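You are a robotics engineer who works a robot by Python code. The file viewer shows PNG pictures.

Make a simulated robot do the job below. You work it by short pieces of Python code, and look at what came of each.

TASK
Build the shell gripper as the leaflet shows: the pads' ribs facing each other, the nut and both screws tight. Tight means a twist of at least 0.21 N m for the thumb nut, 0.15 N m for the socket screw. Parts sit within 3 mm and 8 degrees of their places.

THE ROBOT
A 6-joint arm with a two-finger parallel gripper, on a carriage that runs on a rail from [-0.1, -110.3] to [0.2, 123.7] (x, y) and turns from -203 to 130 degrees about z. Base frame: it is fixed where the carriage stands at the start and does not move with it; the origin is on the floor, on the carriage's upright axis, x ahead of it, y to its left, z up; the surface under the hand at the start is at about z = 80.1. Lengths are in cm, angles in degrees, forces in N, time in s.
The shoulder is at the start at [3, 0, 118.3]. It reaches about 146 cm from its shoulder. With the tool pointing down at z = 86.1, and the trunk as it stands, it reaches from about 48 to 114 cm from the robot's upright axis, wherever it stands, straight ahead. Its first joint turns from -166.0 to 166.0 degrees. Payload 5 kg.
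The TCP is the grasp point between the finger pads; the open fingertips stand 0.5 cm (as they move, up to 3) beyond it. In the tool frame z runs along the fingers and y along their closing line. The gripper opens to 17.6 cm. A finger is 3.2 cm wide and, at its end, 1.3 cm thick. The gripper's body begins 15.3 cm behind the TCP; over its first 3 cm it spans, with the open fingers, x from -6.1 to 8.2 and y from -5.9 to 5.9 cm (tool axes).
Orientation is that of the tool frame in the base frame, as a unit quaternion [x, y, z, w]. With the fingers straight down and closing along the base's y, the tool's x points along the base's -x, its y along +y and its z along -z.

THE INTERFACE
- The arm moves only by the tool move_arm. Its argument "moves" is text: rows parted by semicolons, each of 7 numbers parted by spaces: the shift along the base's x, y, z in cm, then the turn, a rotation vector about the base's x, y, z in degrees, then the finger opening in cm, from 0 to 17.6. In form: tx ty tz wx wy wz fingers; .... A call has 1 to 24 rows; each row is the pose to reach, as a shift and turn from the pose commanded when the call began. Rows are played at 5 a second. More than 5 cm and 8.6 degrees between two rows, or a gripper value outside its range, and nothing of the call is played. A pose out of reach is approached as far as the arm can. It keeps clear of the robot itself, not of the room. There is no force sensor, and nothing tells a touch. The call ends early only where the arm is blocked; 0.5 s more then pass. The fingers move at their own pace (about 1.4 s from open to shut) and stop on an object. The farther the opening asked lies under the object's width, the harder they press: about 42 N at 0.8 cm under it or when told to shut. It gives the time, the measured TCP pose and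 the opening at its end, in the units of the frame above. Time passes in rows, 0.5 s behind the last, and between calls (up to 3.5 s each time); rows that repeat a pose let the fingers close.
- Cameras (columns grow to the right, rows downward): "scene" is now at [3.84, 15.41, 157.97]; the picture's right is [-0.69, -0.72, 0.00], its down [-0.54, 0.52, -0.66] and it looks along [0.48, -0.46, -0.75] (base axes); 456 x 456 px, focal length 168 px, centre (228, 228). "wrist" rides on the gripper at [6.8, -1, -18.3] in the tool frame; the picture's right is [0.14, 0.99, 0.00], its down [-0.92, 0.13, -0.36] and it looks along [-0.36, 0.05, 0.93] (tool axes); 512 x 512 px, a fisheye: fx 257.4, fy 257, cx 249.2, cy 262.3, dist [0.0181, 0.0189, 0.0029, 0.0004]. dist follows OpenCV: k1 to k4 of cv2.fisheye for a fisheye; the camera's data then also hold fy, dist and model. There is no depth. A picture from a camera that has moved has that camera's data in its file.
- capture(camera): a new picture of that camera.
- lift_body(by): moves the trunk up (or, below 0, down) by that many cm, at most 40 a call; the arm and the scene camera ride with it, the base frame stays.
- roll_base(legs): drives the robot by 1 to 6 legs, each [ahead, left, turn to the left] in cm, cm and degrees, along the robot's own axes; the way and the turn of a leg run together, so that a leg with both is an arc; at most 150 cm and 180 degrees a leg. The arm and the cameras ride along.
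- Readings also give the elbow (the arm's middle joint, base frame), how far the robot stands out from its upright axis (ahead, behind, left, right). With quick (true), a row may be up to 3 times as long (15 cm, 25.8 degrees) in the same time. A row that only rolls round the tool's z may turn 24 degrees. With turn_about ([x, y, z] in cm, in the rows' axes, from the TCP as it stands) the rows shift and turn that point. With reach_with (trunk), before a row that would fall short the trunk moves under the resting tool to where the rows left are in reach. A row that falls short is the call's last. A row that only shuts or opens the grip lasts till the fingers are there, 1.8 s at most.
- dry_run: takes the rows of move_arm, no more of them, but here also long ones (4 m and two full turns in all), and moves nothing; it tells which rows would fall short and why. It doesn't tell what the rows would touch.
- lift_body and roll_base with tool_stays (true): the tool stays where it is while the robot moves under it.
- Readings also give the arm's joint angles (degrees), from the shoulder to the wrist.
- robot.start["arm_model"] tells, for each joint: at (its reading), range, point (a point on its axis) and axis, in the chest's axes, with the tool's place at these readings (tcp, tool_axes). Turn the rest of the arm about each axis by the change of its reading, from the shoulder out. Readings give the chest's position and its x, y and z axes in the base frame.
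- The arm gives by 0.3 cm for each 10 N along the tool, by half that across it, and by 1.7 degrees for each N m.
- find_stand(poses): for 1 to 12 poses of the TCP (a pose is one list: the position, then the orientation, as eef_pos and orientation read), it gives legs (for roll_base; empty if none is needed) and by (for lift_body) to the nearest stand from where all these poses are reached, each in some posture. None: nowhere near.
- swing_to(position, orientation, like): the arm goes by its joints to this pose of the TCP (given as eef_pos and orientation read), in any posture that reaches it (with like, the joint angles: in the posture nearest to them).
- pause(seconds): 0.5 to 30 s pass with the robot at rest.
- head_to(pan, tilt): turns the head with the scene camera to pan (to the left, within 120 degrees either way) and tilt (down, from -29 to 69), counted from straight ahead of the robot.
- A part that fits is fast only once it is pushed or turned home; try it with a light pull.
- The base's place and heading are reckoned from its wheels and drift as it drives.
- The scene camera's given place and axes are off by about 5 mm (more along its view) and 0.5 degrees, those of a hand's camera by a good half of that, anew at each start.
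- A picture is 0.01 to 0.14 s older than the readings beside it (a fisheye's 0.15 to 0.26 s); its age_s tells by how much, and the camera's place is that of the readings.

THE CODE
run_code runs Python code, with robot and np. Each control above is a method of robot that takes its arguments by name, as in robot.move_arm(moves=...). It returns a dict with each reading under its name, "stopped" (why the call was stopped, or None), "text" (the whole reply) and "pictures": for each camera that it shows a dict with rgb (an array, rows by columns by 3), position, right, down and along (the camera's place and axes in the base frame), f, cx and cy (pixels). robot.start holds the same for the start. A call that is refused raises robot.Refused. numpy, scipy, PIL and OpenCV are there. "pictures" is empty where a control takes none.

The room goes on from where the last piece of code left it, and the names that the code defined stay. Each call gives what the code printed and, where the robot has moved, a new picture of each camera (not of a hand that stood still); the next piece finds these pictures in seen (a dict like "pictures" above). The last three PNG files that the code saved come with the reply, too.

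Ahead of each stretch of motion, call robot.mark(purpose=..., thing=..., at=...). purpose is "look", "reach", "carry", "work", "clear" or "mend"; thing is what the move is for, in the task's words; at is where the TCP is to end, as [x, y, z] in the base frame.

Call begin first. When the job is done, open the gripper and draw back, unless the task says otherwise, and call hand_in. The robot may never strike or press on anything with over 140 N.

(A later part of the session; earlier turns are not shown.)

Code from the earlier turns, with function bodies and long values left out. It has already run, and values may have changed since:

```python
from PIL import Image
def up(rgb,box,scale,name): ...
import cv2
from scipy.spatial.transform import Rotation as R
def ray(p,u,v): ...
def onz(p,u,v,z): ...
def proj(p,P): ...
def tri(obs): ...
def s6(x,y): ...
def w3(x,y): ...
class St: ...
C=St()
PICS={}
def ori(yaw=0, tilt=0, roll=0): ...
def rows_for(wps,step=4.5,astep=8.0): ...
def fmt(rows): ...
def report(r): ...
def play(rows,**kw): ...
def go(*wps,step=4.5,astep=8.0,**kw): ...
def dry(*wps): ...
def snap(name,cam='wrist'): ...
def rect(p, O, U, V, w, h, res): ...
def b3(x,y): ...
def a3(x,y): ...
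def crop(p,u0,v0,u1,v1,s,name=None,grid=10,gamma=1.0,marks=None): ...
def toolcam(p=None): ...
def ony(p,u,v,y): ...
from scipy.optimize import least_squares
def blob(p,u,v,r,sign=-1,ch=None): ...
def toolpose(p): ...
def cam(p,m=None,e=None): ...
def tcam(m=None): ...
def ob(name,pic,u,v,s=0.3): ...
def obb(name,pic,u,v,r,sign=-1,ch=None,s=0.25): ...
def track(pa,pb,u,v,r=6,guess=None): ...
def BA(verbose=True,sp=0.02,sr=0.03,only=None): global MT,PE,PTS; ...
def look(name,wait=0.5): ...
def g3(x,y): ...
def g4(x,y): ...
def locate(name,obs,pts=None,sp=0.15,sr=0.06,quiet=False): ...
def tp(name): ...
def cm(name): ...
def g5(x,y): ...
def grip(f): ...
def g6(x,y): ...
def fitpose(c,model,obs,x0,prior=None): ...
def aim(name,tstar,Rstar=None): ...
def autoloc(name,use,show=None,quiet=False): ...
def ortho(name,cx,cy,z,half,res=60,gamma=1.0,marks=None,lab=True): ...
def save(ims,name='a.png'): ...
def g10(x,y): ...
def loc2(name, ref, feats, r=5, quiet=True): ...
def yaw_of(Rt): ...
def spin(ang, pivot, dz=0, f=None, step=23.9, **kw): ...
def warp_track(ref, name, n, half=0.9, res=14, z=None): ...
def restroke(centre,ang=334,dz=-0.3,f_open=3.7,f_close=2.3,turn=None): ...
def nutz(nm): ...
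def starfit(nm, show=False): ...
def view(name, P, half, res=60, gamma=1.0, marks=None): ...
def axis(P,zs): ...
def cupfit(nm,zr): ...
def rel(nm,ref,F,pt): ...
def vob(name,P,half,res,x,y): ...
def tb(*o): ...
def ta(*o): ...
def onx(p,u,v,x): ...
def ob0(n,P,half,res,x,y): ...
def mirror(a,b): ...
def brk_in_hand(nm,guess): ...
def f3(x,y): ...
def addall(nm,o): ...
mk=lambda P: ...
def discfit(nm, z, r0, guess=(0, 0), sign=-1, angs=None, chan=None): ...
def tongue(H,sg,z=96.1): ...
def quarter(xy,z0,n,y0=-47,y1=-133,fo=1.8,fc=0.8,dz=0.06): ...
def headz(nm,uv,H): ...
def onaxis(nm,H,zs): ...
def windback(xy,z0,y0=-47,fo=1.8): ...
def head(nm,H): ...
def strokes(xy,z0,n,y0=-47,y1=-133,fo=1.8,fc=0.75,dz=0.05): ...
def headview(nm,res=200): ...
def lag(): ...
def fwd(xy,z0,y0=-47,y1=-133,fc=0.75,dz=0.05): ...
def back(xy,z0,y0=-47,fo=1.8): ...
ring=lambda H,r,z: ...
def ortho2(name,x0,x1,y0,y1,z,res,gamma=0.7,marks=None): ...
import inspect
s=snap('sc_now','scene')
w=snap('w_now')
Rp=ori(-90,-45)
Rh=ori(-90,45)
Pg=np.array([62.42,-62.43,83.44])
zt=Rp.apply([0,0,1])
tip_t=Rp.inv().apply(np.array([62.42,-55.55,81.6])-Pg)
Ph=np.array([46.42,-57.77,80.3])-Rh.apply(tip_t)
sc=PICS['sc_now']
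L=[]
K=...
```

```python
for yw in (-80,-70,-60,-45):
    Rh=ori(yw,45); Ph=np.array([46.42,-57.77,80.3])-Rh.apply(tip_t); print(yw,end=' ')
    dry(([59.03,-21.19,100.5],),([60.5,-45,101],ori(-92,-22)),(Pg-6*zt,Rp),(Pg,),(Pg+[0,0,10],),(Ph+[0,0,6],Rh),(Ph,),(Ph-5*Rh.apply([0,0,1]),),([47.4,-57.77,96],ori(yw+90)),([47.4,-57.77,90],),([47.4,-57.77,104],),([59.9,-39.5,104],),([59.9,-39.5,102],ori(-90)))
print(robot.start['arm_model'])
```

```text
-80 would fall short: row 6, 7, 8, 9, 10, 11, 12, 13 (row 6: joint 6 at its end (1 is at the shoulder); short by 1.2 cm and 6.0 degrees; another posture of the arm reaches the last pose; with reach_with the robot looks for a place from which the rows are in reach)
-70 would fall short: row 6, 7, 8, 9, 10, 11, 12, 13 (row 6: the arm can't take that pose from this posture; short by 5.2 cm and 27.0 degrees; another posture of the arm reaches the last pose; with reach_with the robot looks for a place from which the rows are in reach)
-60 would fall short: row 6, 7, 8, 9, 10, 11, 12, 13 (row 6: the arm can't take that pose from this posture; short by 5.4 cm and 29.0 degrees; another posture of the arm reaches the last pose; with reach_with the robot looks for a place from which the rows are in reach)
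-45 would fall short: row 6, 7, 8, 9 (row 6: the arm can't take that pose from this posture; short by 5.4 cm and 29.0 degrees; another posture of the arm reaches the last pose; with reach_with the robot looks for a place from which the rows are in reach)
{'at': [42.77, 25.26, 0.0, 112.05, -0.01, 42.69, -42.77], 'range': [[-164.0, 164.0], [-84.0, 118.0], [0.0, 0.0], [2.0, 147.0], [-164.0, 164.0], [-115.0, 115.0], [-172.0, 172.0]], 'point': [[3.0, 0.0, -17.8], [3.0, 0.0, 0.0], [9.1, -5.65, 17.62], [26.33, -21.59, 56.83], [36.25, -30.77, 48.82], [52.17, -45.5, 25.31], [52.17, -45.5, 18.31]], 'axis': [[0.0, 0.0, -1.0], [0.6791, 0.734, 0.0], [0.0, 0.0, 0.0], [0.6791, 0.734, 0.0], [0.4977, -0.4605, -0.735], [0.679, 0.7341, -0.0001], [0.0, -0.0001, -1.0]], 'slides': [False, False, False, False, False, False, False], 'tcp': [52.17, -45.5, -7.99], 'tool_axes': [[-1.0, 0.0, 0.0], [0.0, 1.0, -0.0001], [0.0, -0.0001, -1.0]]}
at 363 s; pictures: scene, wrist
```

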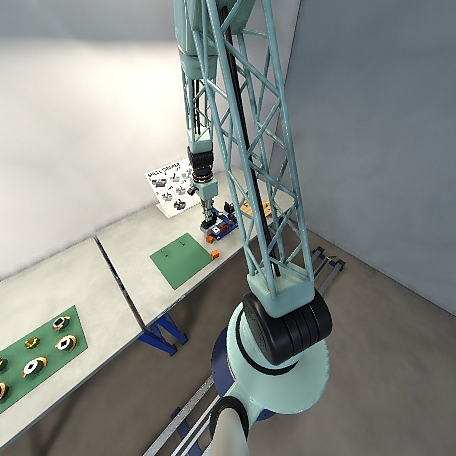

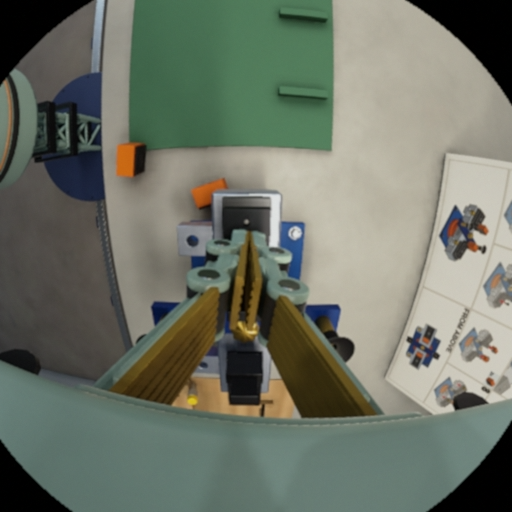

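```python
AM=robot.start['arm_model']; Q0=np.array(AM['at']); JI=[0,1,3,4,5,6]; RG=np.array(AM['range'])
CH=np.array([-0.07,-0.02,118.43])
def fk(q,ch=None):
    p=np.array(AM['tcp'],float); Rr=R.from_matrix(np.array(AM['tool_axes']).T)
    for j in JI[::-1]:
        a=np.array(AM['axis'][j]); a=a/np.linalg.norm(a); r=R.from_rotvec(a*np.radians(q[j]-Q0[j])); o=np.array(AM['point'][j])
        p=o+r.apply(p-o); Rr=r*Rr
    return p+(CH if ch is None else ch),Rr
def ik(p,Rr,q,ch=None):
    q=np.array(q,float)
    def f(x):
        qq=q.copy(); qq[JI]=x; a,b=fk(qq,ch); return np.r_[a-p,np.degrees((b*Rr.inv()).as_rotvec())*0.5]
    s=least_squares(f,q[JI]); q[JI]=s.x; return q,np.linalg.norm(s.fun)
def jpath(wps,q=None,start=None,ch=None):
    q=np.array(C.last['joint angles'] if q is None else q,float); sv=(C.p,C.R)
    if start is not None: C.p,C.R=np.array(start[0],float),start[1]
    out=[]
    try:
        for w in wps:
            rows=rows_for([w]); tr=np.zeros(7); lo=q.copy(); hi=q.copy()
            for p,Rr,f in rows:
                q2,e=ik(p,Rr,q,ch); tr+=abs(q2-q); q=q2; lo=np.minimum(lo,q); hi=np.maximum(hi,q)
            C.p,C.R=rows[-1][0],rows[-1][1]
            bad=[j for j in JI if lo[j]<RG[j,0] or hi[j]>RG[j,1]]
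            out.append(q.copy()); print(np.round(q[JI]).astype(int),'travel',np.round(tr[JI]).astype(int),'minJ5 %.0f'%lo[5],'LIMIT %s'%bad if bad else '','e %.2f'%e if e>0.05 else '')
    finally: C.p,C.R=sv
    return out
print(fk(C.last['joint angles'])[0])
o=jpath([([59.03,-21.19,100.5],),([60.5,-45,101],ori(-92,-22)),(Pg-6*zt,Rp),(Pg,),(Pg+[0,0,8],)]); qk=o[-1]
for yw in (-100,-115,-150,-165,-180,160):
    Rh=ori(yw,45); Ph=np.array([46.42,-57.77,80.3])-Rh.apply(tip_t); print('yaw',yw)
    jpath([(Ph+[0,0,6],Rh),(Ph,),(Ph-5*Rh.apply([0,0,1]),),([47.4,-57.77,96],ori(yw+90))],q=qk,start=(Pg+[0,0,8],Rp))
```

```text
[ 59.004 -21.263  94.961]
[ 21  28 125   0  27  76] travel [0 5 1 0 6 0] minJ5 21  
[45 42 97 19 58 35] travel [24 13 28 19 31 42] minJ5 27  
[ 57  77  41  23 101  30] travel [11 35 56  5 43  8] minJ5 58  
[55 75 51 24 93 27] travel [ 1  2 10  0  8  2] minJ5 93  
[55 70 53 24 96 29] travel [0 5 2 0 3 1] minJ5 93  
yaw -100
[  34   43  130 -107   42  170] travel [ 21  33  77 131  95 142] minJ5 22  
[  34   49  129 -113   44  178] travel [0 6 1 5 2 7] minJ5 42 LIMIT [6] 
[  31   45  131 -108   44  175] travel [3 4 2 5 0 2] minJ5 44 LIMIT [6] 
[ 52  38 109   0  32 -42] travel [ 21  12  25 139  61 218] minJ5 8 LIMIT [6] 
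yaw -115
[ 33  45 122 -84  45 161] travel [ 23  31  69 108  81 132] minJ5 30  
[ 33  50 121 -89  45 168] travel [0 5 1 5 0 7] minJ5 45  
[ 30  47 122 -83  45 164] travel [3 3 1 5 1 3] minJ5 45  
[ 52  38 109   0  32 -27] travel [ 23  12  21 107  50 192] minJ5 14  
yaw -150
[ 35  51 101 -47  61 151] travel [ 21  26  48  70  59 122] minJ5 49  
[ 35  55 100 -48  59 154] travel [0 4 1 2 3 3] minJ5 59  
[ 32  53  98 -45  62 152] travel [2 2 2 3 3 2] minJ5 59  
[ 52  38 109   0  32   8] travel [ 20  16  20  56  42 144] minJ5 26  
yaw -165
[ 37  54  92 -36  70 152] travel [ 18  24  40  60  53 123] minJ5 57  
[ 37  58  92 -37  67 154] travel [0 4 1 1 3 2] minJ5 67  
[ 35  57  88 -35  71 152] travel [2 1 3 2 4 2] minJ5 67  
[ 52  38 109   0  32  23] travel [ 17  18  23  44  44 130] minJ5 30  
yaw -180
[ 40  57  84 -28  78 156] travel [ 15  22  35  52  47 127] minJ5 63  
[ 40  61  84 -28  75 157] travel [0 4 1 0 3 2] minJ5 75  
[ 39  60  79 -27  80 156] travel [1 1 4 1 5 2] minJ5 75  
[ 52  38 109   0  32  38] travel [ 14  22  30  35  48 118] minJ5 32  
yaw 160
[ 45  60  76 -17  87 163] travel [ 11  19  29  41  41 134] minJ5 71  
[ 45  64  75 -17  84 164] travel [0 4 1 0 3 1] minJ5 84  
[ 44  64  69 -17  90 163] travel [1 0 6 1 6 1] minJ5 84  
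[ 52  38 109   0  32  58] travel [ 10  26  40  26  57 105] minJ5 32
at 363 s; pictures: none, as the robot has not moved
```

```python
robot.mark(purpose='reach',thing='hex key',at=Pg.tolist())
go(([59.03,-21.19,100.5],None,0.8,3.0),([60.5,-45,101],ori(-92,-22),2.5),(Pg-5*zt,Rp,2.5))
look('k0')
t,Rt,o=autoloc('k0',['wh1','wh2','wh3','wh4'])
KEY=lambda x=62.42,z=81.6:[[x,-55.55,z],[x,-60.32,z+.25],[x,-64.7,z],[65.62,-64.7,z]]
save([view('k0',[62.4,-60,81.6],8,50,0.8,marks=KEY()),cv2.resize(PICS['k0']['rgb'],(800,800),interpolation=cv2.INTER_CUBIC)],'a.png')
```

```text
t 366.8 pos [62.36, -66.02, 86.98] err [-0.06  -0.054  0.004] rot err [ 0.078 -0.212  0.088] gap 2.47 J [56.5, 76.2, 0.0, 43.0, 23.5, 99.8, 29.1] stopped None
k0 tool [ 62.601 -65.894  86.899] -cmd [ 0.181  0.072 -0.076] read-tool [-0.201 -0.116  0.081] rot [-0.009 -0.188 -0.093] gap 2.47 J [56.4, 76.1, 0.0, 43.2, 23.5, 99.6, 29.1]
k0 e [-0.202  0.088 -0.019 -0.002  0.001  0.005] tool [ 62.4   -65.806  86.88 ] res {'wh1': [0.0, -0.1], 'wh2': [0.1, -0.0], 'wh3': [-0.0, -0.0], 'wh4': [-0.1, 0.1]}
at 367 s; pictures: scene, wrist, a.png
```

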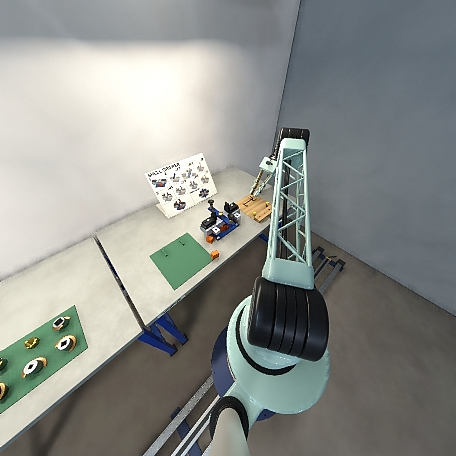

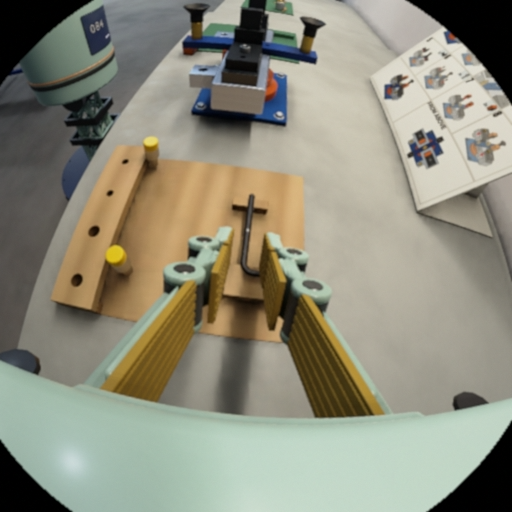

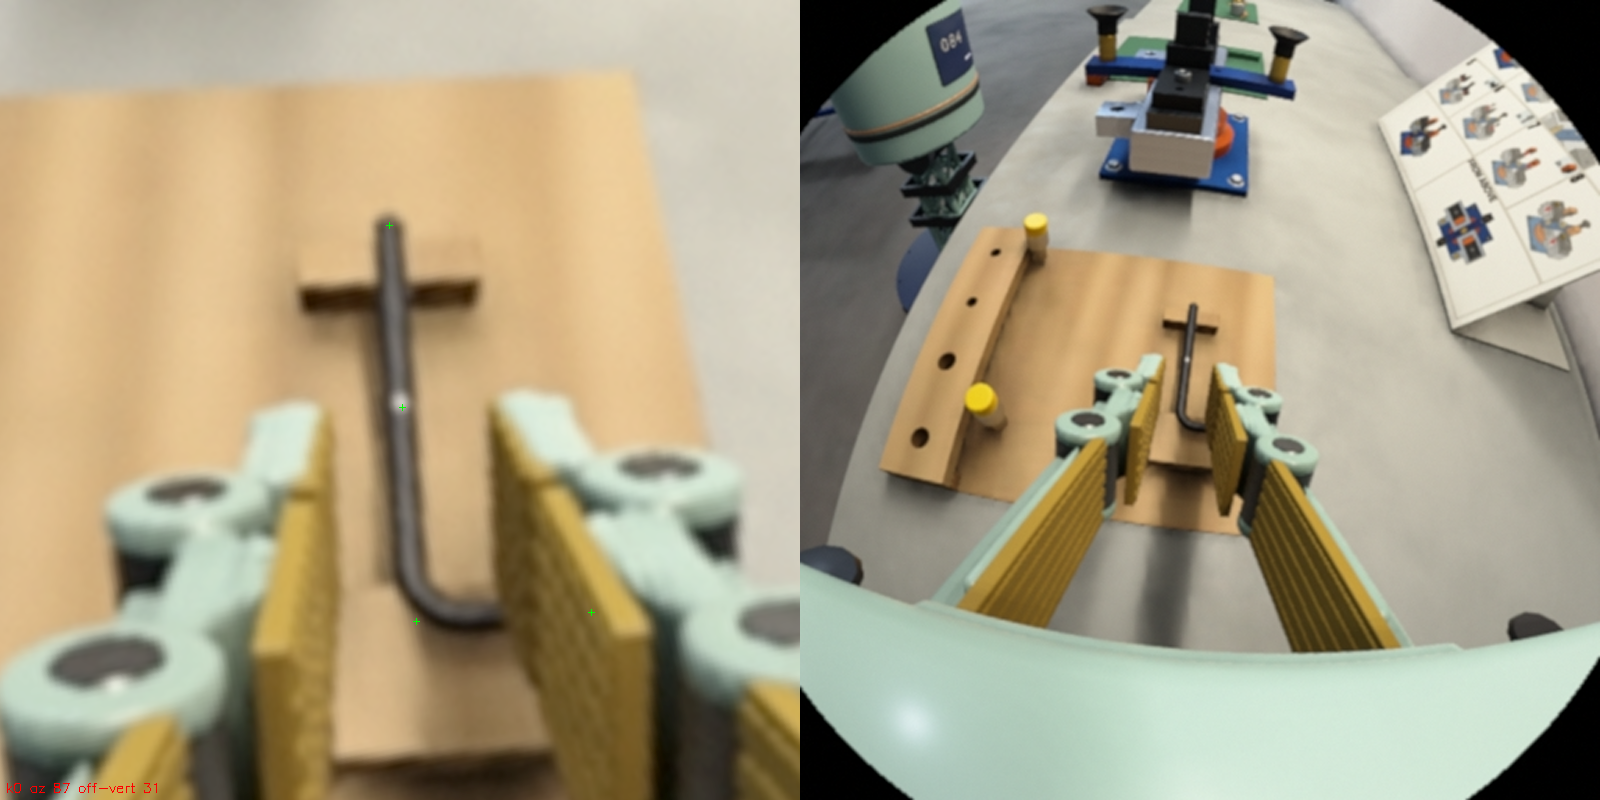

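```python
D=np.array([62.41,-60.32,81.85]); ob=[]
for n in ['k0','c1','c0','i2','i1']:
    c=cm(n); uv=blob(PICS[n],*proj(c,D),2.0,sign=1,ch=2); ob.append((c,*uv))
print(tri(ob))
ims=[[ortho2(n,60,67.5,-67,-54,81.6,55,0.8,marks=KEY()) for n in ['k0','c1']],[ortho2(n,60,67.5,-67,-54,81.6,55,0.8,marks=KEY()) for n in ['i2','i0']],[ortho2(n,60,67.5,-67,-54,80.0,55,0.8) for n in ['k0','i2']]]
save(ims,'a.png')
```

```text
(array([ 62.424, -60.266,  81.965]), [array([ 0.4, -0.1]), array([-0.2,  0.3]), array([-0. ,  0.1]), array([ 0.2, -0.1]), array([-0.3,  0.2])])
at 367 s; pictures: a.png
```

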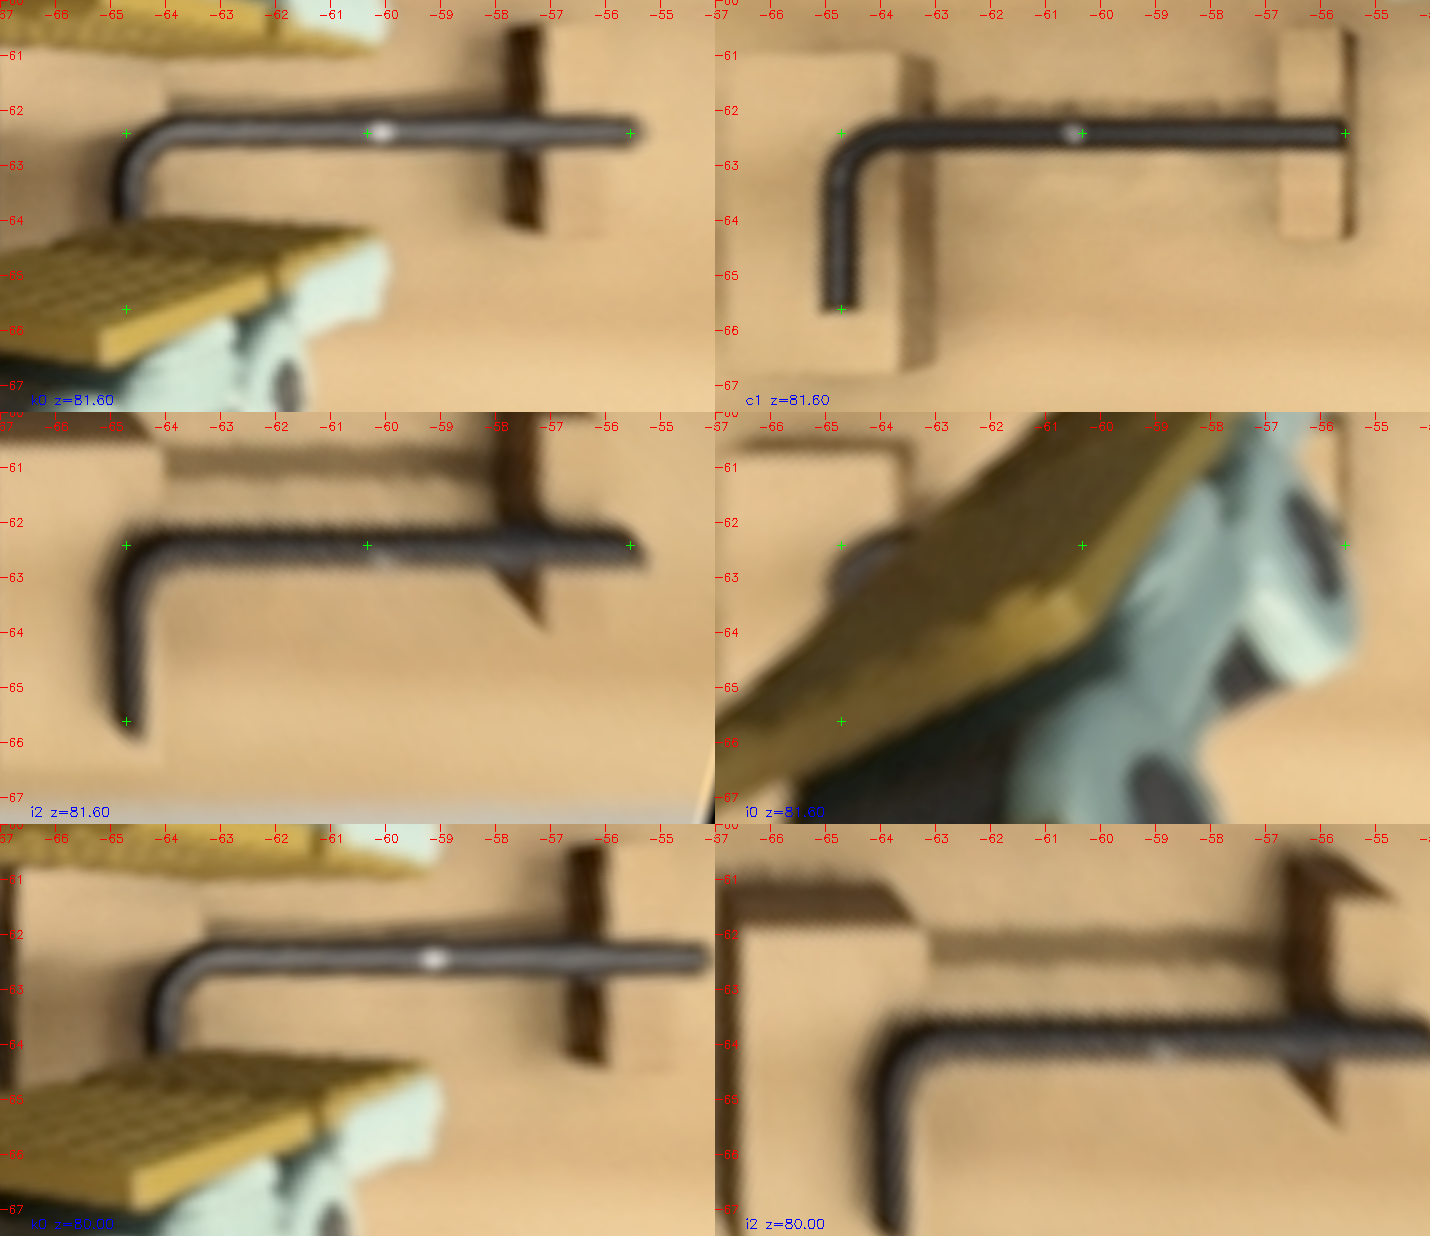

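```python
Pg=np.array([62.43,-62.50,83.66])
go((Pg,Rp,1.6,2.5))
look('k1'); t,Rt,o=autoloc('k1',['wh1','wh2','wh3','wh4'])
print('low corner',t+Rt.apply([-1.6,0,2.85]))
save([view('k1',[62.4,-60,81.6],7,57.2,0.8,marks=KEY()),cv2.resize(PICS['k1']['rgb'],(800,800),interpolation=cv2.INTER_CUBIC)],'a.png')
```

```text
t 368.1 pos [62.4, -62.5, 83.59] err [-0.03  0.   -0.07] rot err [-0.103  0.031 -0.075] gap 1.58 J [55.3, 74.7, 0.0, 51.4, 23.8, 93.1, 27.5] stopped None
k1 tool [ 62.489 -62.495  83.558] -cmd [ 0.059  0.005 -0.102] read-tool [-0.059  0.005  0.032] rot [-0.111  0.2   -0.078] gap 1.58 J [55.3, 74.6, 0.0, 51.5, 23.7, 93.0, 27.5]
k1 e [-0.039  0.15   0.039 -0.007  0.002 -0.009] tool [ 62.45  -62.346  83.597] res {'wh1': [-0.1, 0.0], 'wh2': [0.1, -0.1], 'wh3': [0.0, -0.1], 'wh4': [-0.0, 0.2]}
low corner [ 62.44  -61.468  80.449]
at 369 s; pictures: scene, wrist, a.png
```

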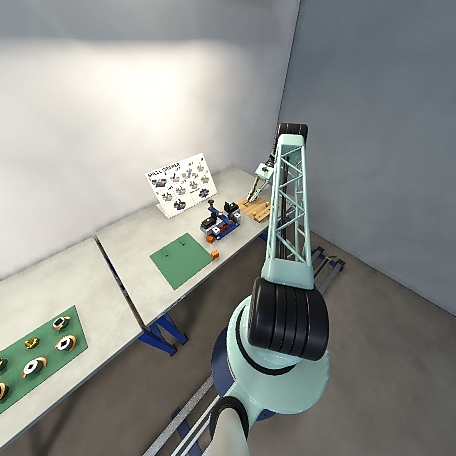

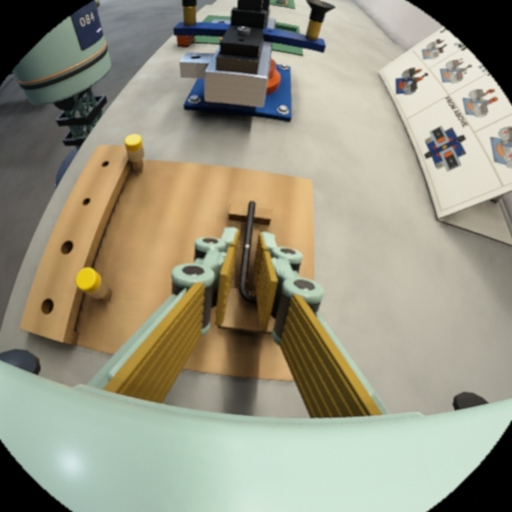

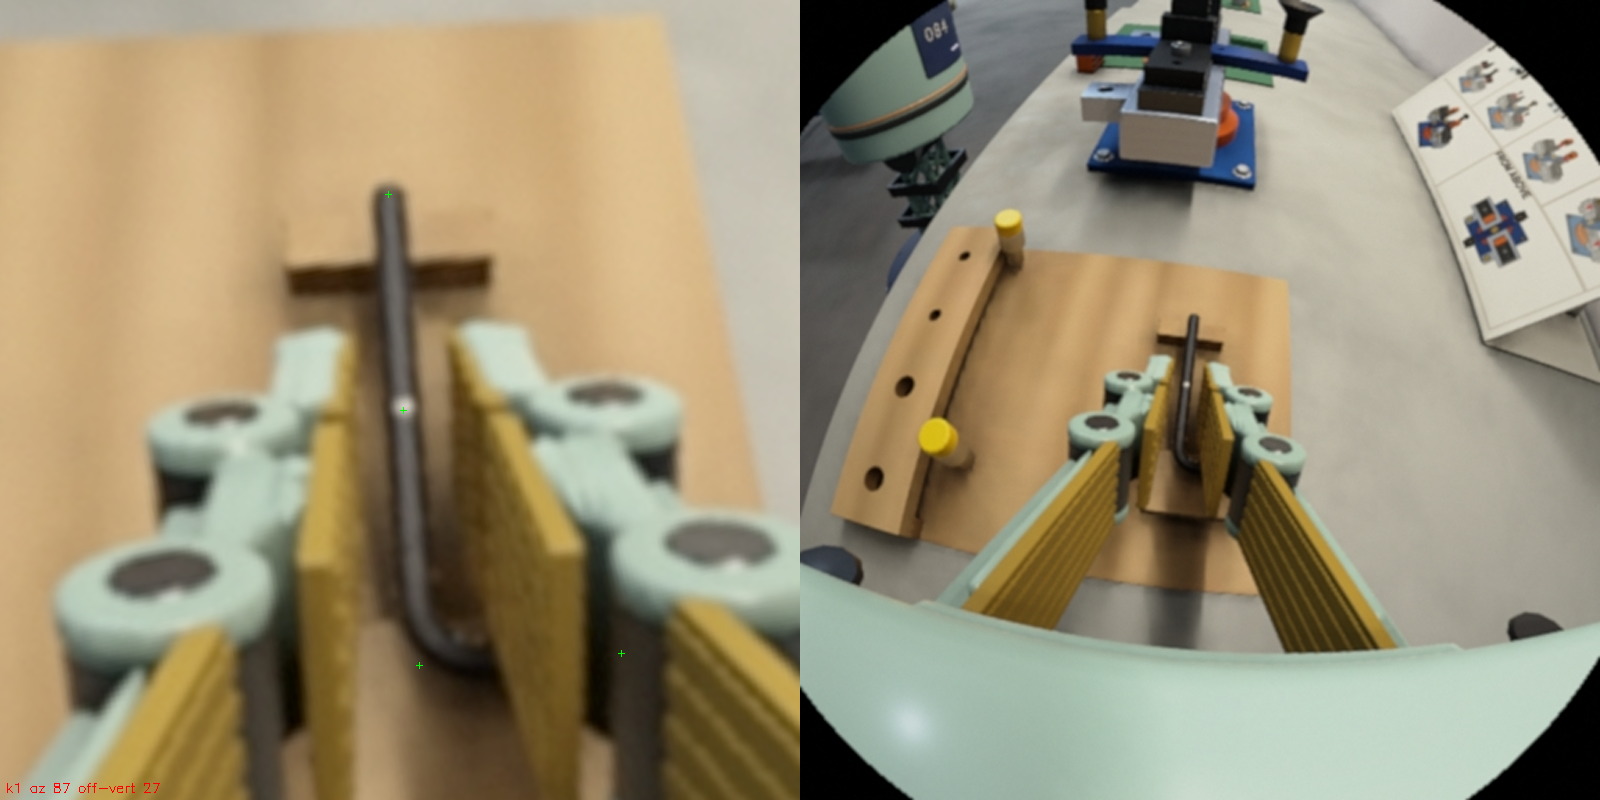

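```python
grip(0.0)
look('k2'); t,Rt,o=autoloc('k2',['wh1','wh2','wh3','wh4'])
save([view('k1',[62.4,-60,81.6],7,57.2,0.8,marks=KEY()),view('k2',[62.4,-60,81.6],7,57.2,0.8,marks=KEY())],'a.png')
```

```text
t 369.3 pos [62.43, -62.49, 83.59] err [ 0.    0.01 -0.07] rot err [-0.178 -0.044 -0.106] gap 0.72 J [55.3, 74.6, 0.0, 51.5, 23.7, 93.0, 27.5] stopped None
k2 tool [ 62.488 -62.496  83.557] -cmd [ 0.058  0.004 -0.103] read-tool [-0.058  0.006  0.033] rot [-0.115  0.203 -0.078] gap 0.72 J [55.3, 74.6, 0.0, 51.5, 23.7, 93.0, 27.5]
k2 e [-0.041  0.149  0.035 -0.007  0.002 -0.009] tool [ 62.447 -62.348  83.592] res {'wh1': [-0.1, 0.0], 'wh2': [0.1, -0.1], 'wh3': [0.0, -0.1], 'wh4': [-0.0, 0.2]}
at 370 s; pictures: scene, wrist, a.png
```

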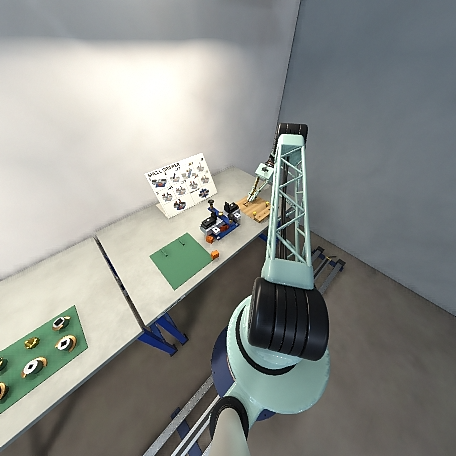

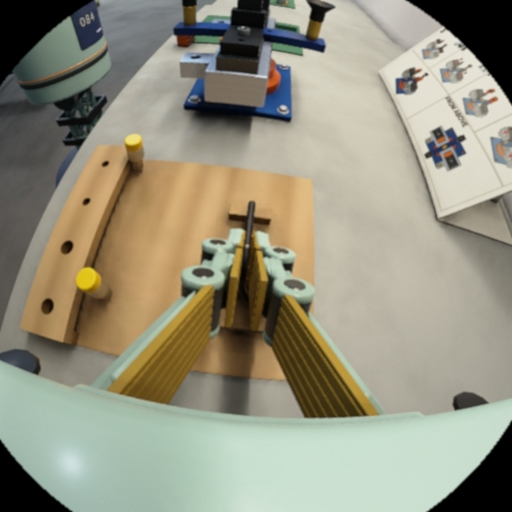

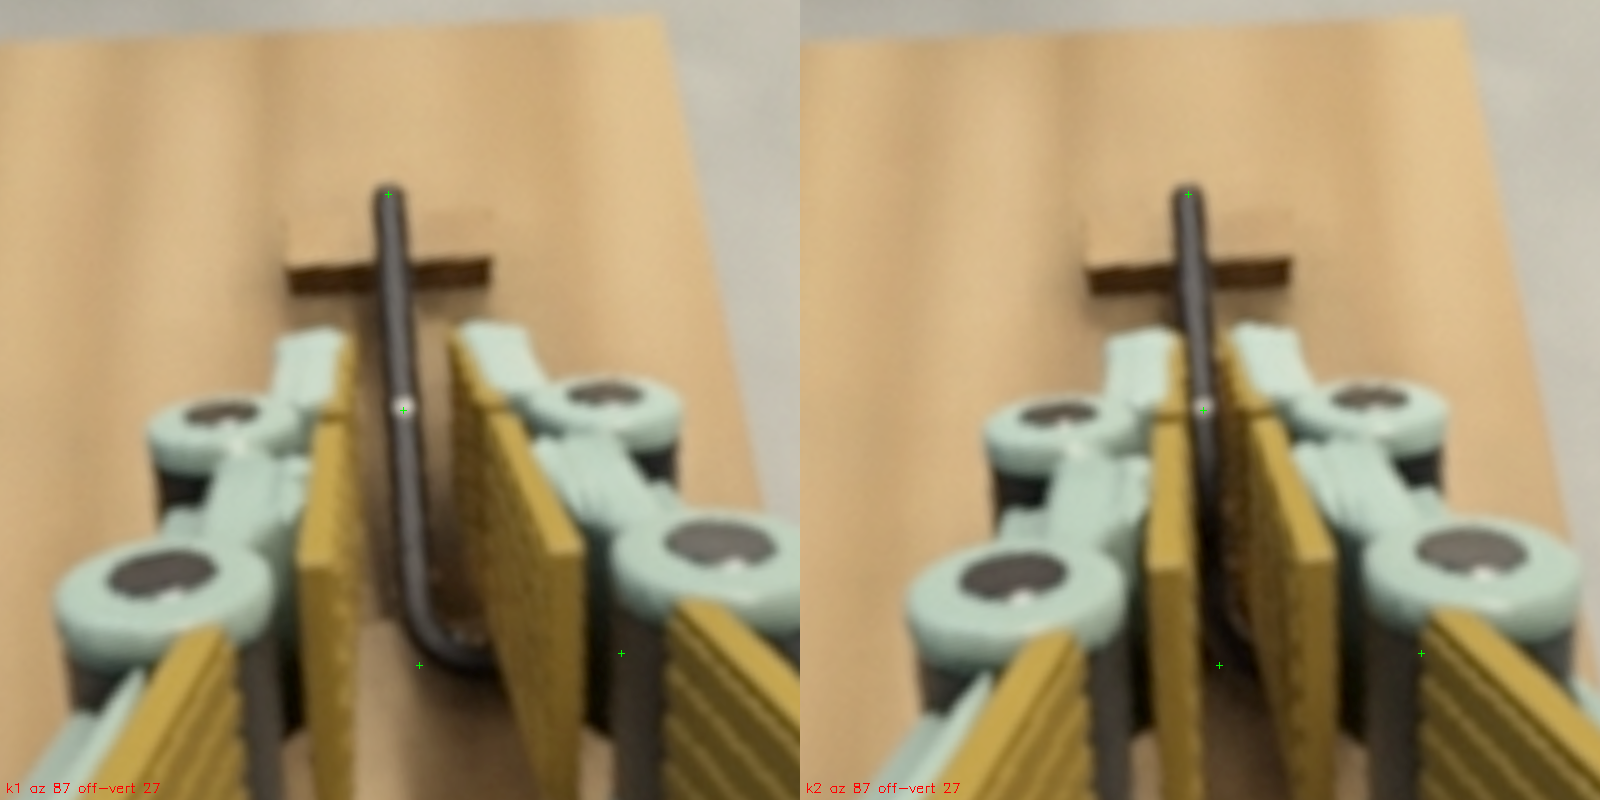

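```python
print({n:p.get('gap') for n,p in PICS.items() if n[0] in 'ghijk'})
save([crop(PICS[n],215,195,285,300,10,gamma=0.8) for n in ['k2','w_now']],'a.png')
```

```text
{'g0': 2.56, 'g1': 2.07, 'g2': 1.32, 'g3': 1.32, 'g4': 1.32, 'g5': 1.32, 'g6': 1.32, 'g7': 1.32, 'g8': 1.31, 'g9': 1.17, 'g10': 1.77, 'h0': 1.77, 'h1': 1.77, 'h2': 1.81, 'h3': 1.16, 'h4': 1.24, 'i0': 2.32, 'i1': 2.32, 'i2': 2.0, 'i3': 1.29, 'i4': 1.29, 'i5': 1.3, 'i6': 1.3, 'j0': 1.8, 'j1': 1.74, 'j2': 1.75, 'j3': 1.15, 'j4': 0.39, 'j5': 0.0, 'k0': 2.47, 'k1': 1.58, 'k2': 0.72}
at 370 s; pictures: a.png
```

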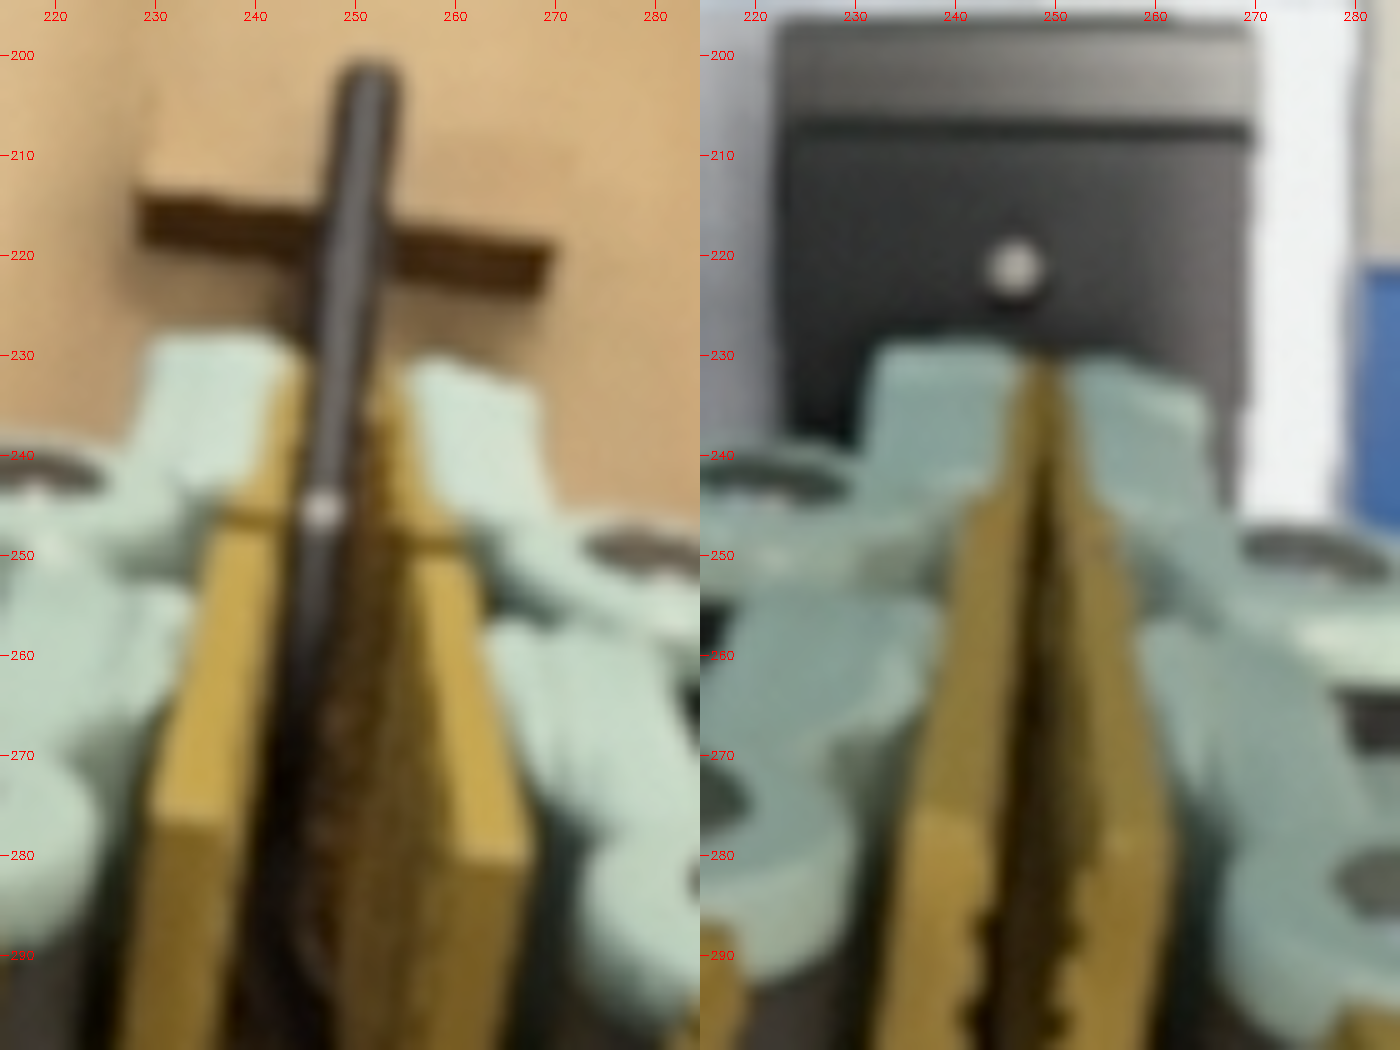

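```python
t,Rt=tp('k2'); KG=(t.copy(),Rt,C.p.copy())
tip_t=Rt.inv().apply(np.array([62.43,-55.55,81.66])-t); ax_t=Rt.inv().apply([0,1,0]); print('tip',tip_t,'axis',ax_t)
robot.mark(purpose='carry',thing='hex key',at=[48.2,-57.8,88.3])
go((C.p+[0,0,5],None,None,2.0))
look('k3')
tc=tcam(); mk=[proj(tc,tip_t),proj(tc,tip_t-4.72*ax_t+Rt.inv().apply([0,0,.29]))]
save([crop(PICS[n],215,190,285,300,10,gamma=0.8,marks=mk) for n in ['k2','k3']],'a.png')
```

```text
tip [ 3.453 -0.02   6.165] axis [ 0.709 -0.002  0.706]
t 370.9 pos [62.47, -62.41, 88.49] err [ 0.04  0.09 -0.17] rot err [-0.284  0.15   0.062] gap 0.72 J [55.3, 71.4, 0.0, 52.7, 23.7, 94.7, 28.2] stopped None
k3 tool [ 62.482 -62.557  88.491] -cmd [ 0.052 -0.057 -0.169] read-tool [-0.022  0.097  0.019] rot [-0.178  0.029 -0.148] gap 0.72 J [55.4, 71.5, 0.0, 52.4, 23.7, 94.9, 28.3]
at 371 s; pictures: scene, wrist, a.png
```

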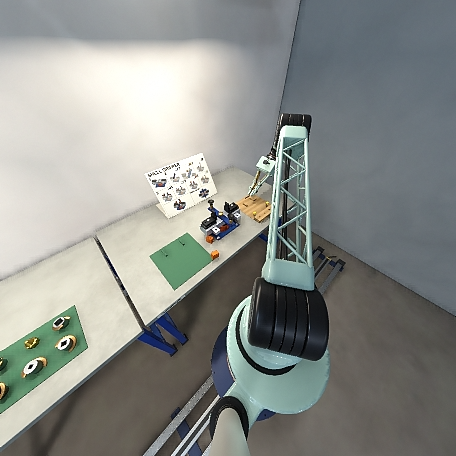

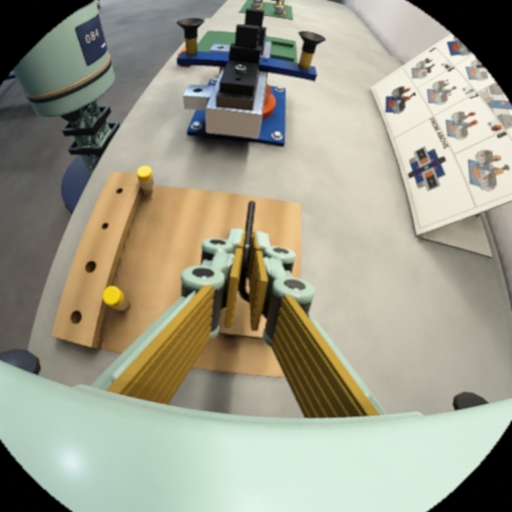

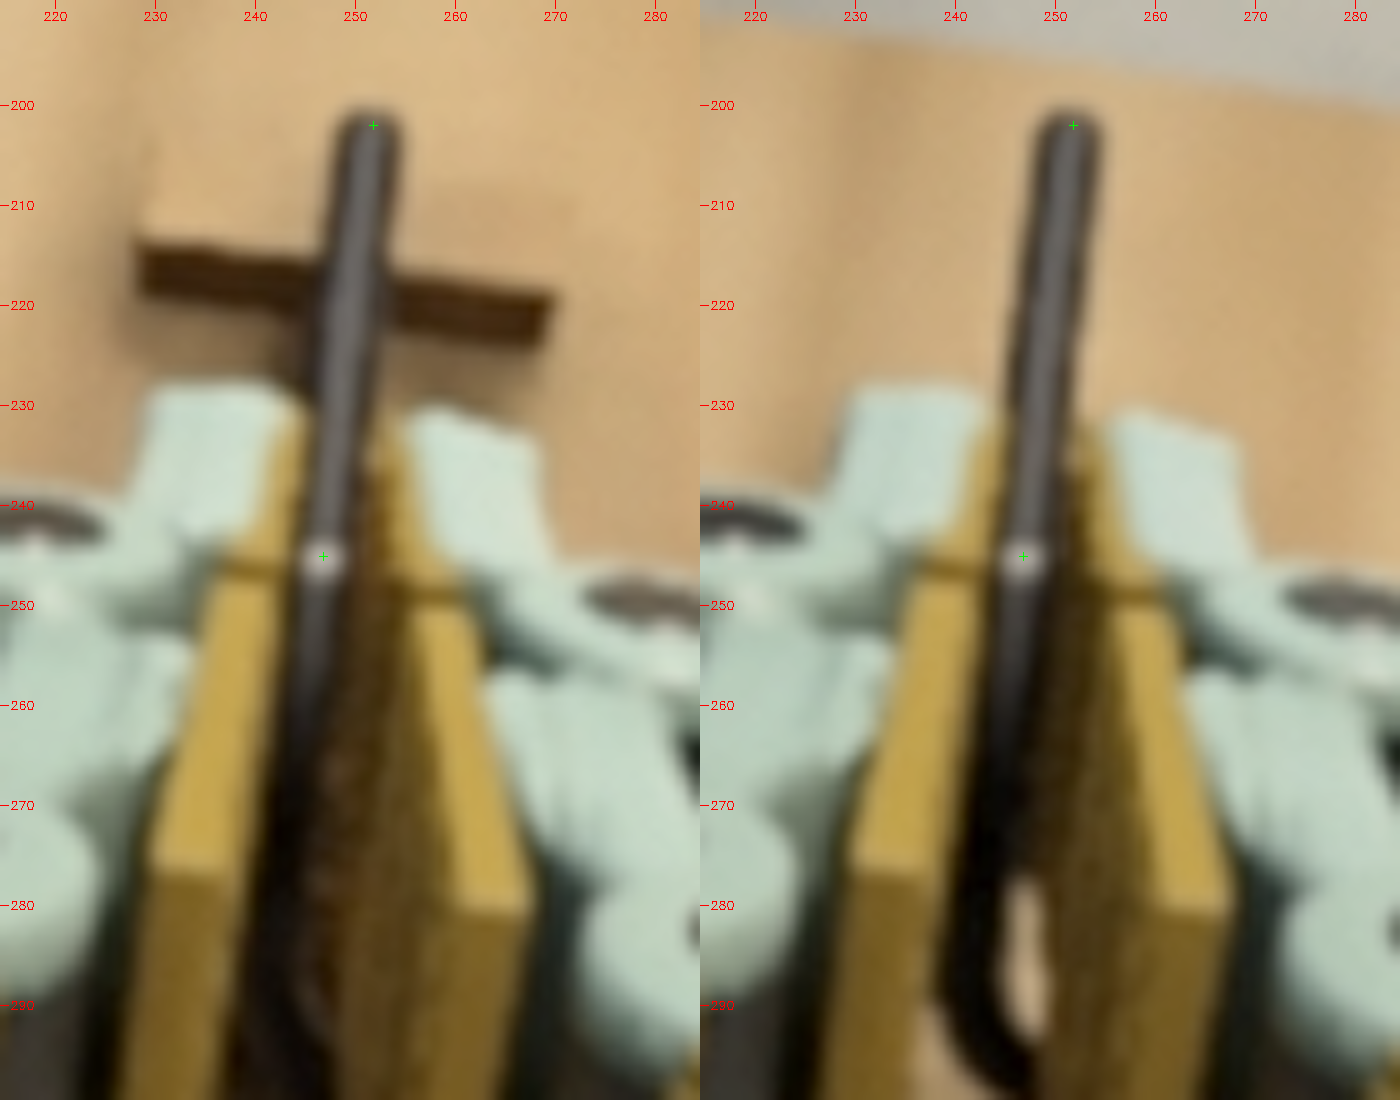

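```python
tip_t[1]=-0.06
Rh=ori(-180,45); W3=PTS['wh3'].copy()
Ph=lambda z: np.array([W3[0],W3[1],z])-Rh.apply(tip_t)
print(Ph(83), Rh.apply(ax_t))
go((Ph(85.5),Rh),(Ph(83.0),None,None,1.5))
look('k4'); t,Rt,o=autoloc('k4',['wh1','wh2','wh4','blkR'])
print('tip',t+Rt.apply(tip_t),'axis',Rt.apply(ax_t),'hole',W3)
save([view('k4',W3,3,133.4,0.8,marks=[W3,t+Rt.apply(tip_t)]),crop(PICS['k4'],215,190,285,270,10,gamma=0.8,marks=[proj(tc,tip_t),mk[1]])],'a.png')
```

```text
[ 48.336 -57.826  89.802] [ 0.002  0.002 -1.   ]
t 375.1 pos [48.32, -57.98, 89.8] err [-0.016 -0.154 -0.002] rot err [0.15  0.39  0.062] gap 0.72 J [40.0, 59.0, 0.0, 83.7, -28.0, 76.7, 156.3] stopped None
k4 tool [ 48.357 -58.065  89.791] -cmd [ 0.021 -0.239 -0.011] read-tool [-0.037  0.075  0.039] rot [0.083 0.074 0.022] gap 0.72 J [40.1, 58.9, 0.0, 83.9, -27.9, 76.5, 156.2]
k4 e [-0.038  0.238 -0.086 -0.034  0.024 -0.044] tool [ 48.319 -57.827  89.705] res {'wh1': [-0.2, 0.1], 'wh2': [-0.1, 0.1], 'wh4': [0.2, 0.2], 'blkR': [-0.1, -0.3]}
tip [ 46.39  -57.761  82.907] axis [ 0.     0.002 -1.   ] hole [ 46.418 -57.766  82.332]
at 376 s; pictures: scene, wrist, a.png
```

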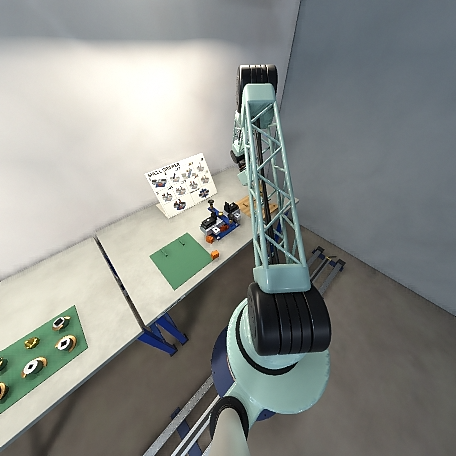

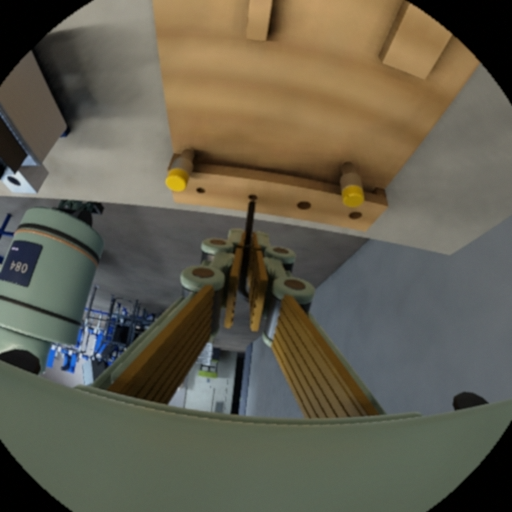

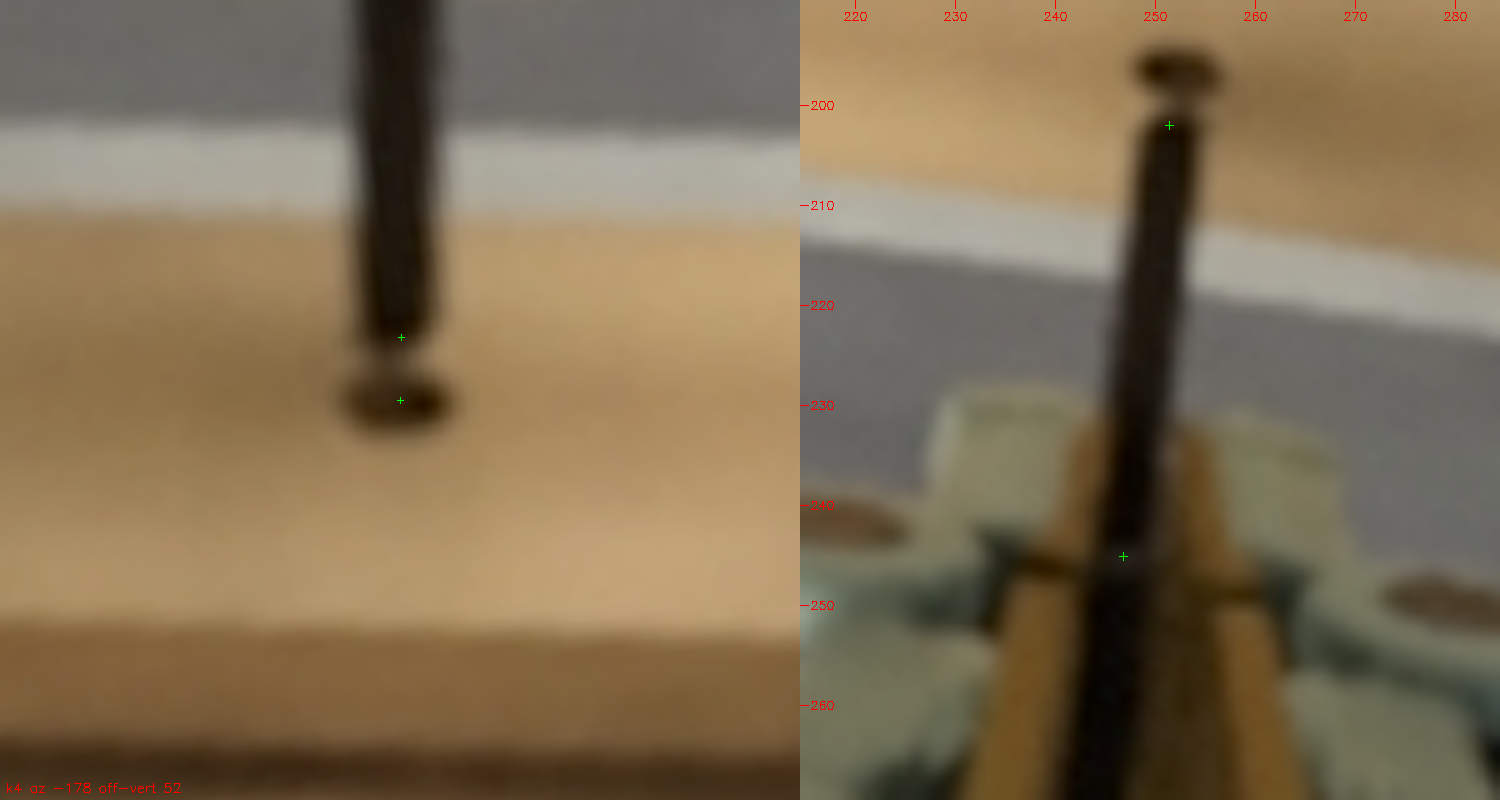

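```python
go((C.p+[0.02,0,-1.6],None,None,0.6))
look('k5'); t,Rt,o=autoloc('k5',['wh1','wh2','wh4','blkR'])
print('tip',t+Rt.apply(tip_t),'true-cmd',t-C.p)
save([view('k5',W3+[0,0,1],3,133.4,0.7,marks=[W3,t+Rt.apply(tip_t)]),crop(PICS['k5'],215,190,285,270,10,gamma=0.6,marks=[proj(tc,tip_t),mk[1]])],'a.png')
```

```text
t 376.6 pos [48.38, -57.81, 88.11] err [ 0.024  0.016 -0.092] rot err [0.088 0.178 0.212] gap 0.72 J [40.0, 60.0, 0.0, 83.6, -28.0, 75.8, 156.7] stopped None
k5 tool [ 48.35  -57.887  88.134] -cmd [-0.006 -0.061 -0.067] read-tool [ 0.01   0.087 -0.004] rot [0.213 0.059 0.055] gap 0.72 J [40.0, 59.9, 0.0, 83.7, -28.0, 75.7, 156.7]
k5 e [ 0.005  0.103 -0.016 -0.014 -0.    -0.011] tool [ 48.355 -57.784  88.118] res {'wh1': [0.0, 0.1], 'wh2': [-0.1, 0.0], 'wh4': [0.0, -0.2]}
tip [ 46.43  -57.702  81.318] true-cmd [-0.001  0.042 -0.084]
at 377 s; pictures: scene, wrist, a.png
```

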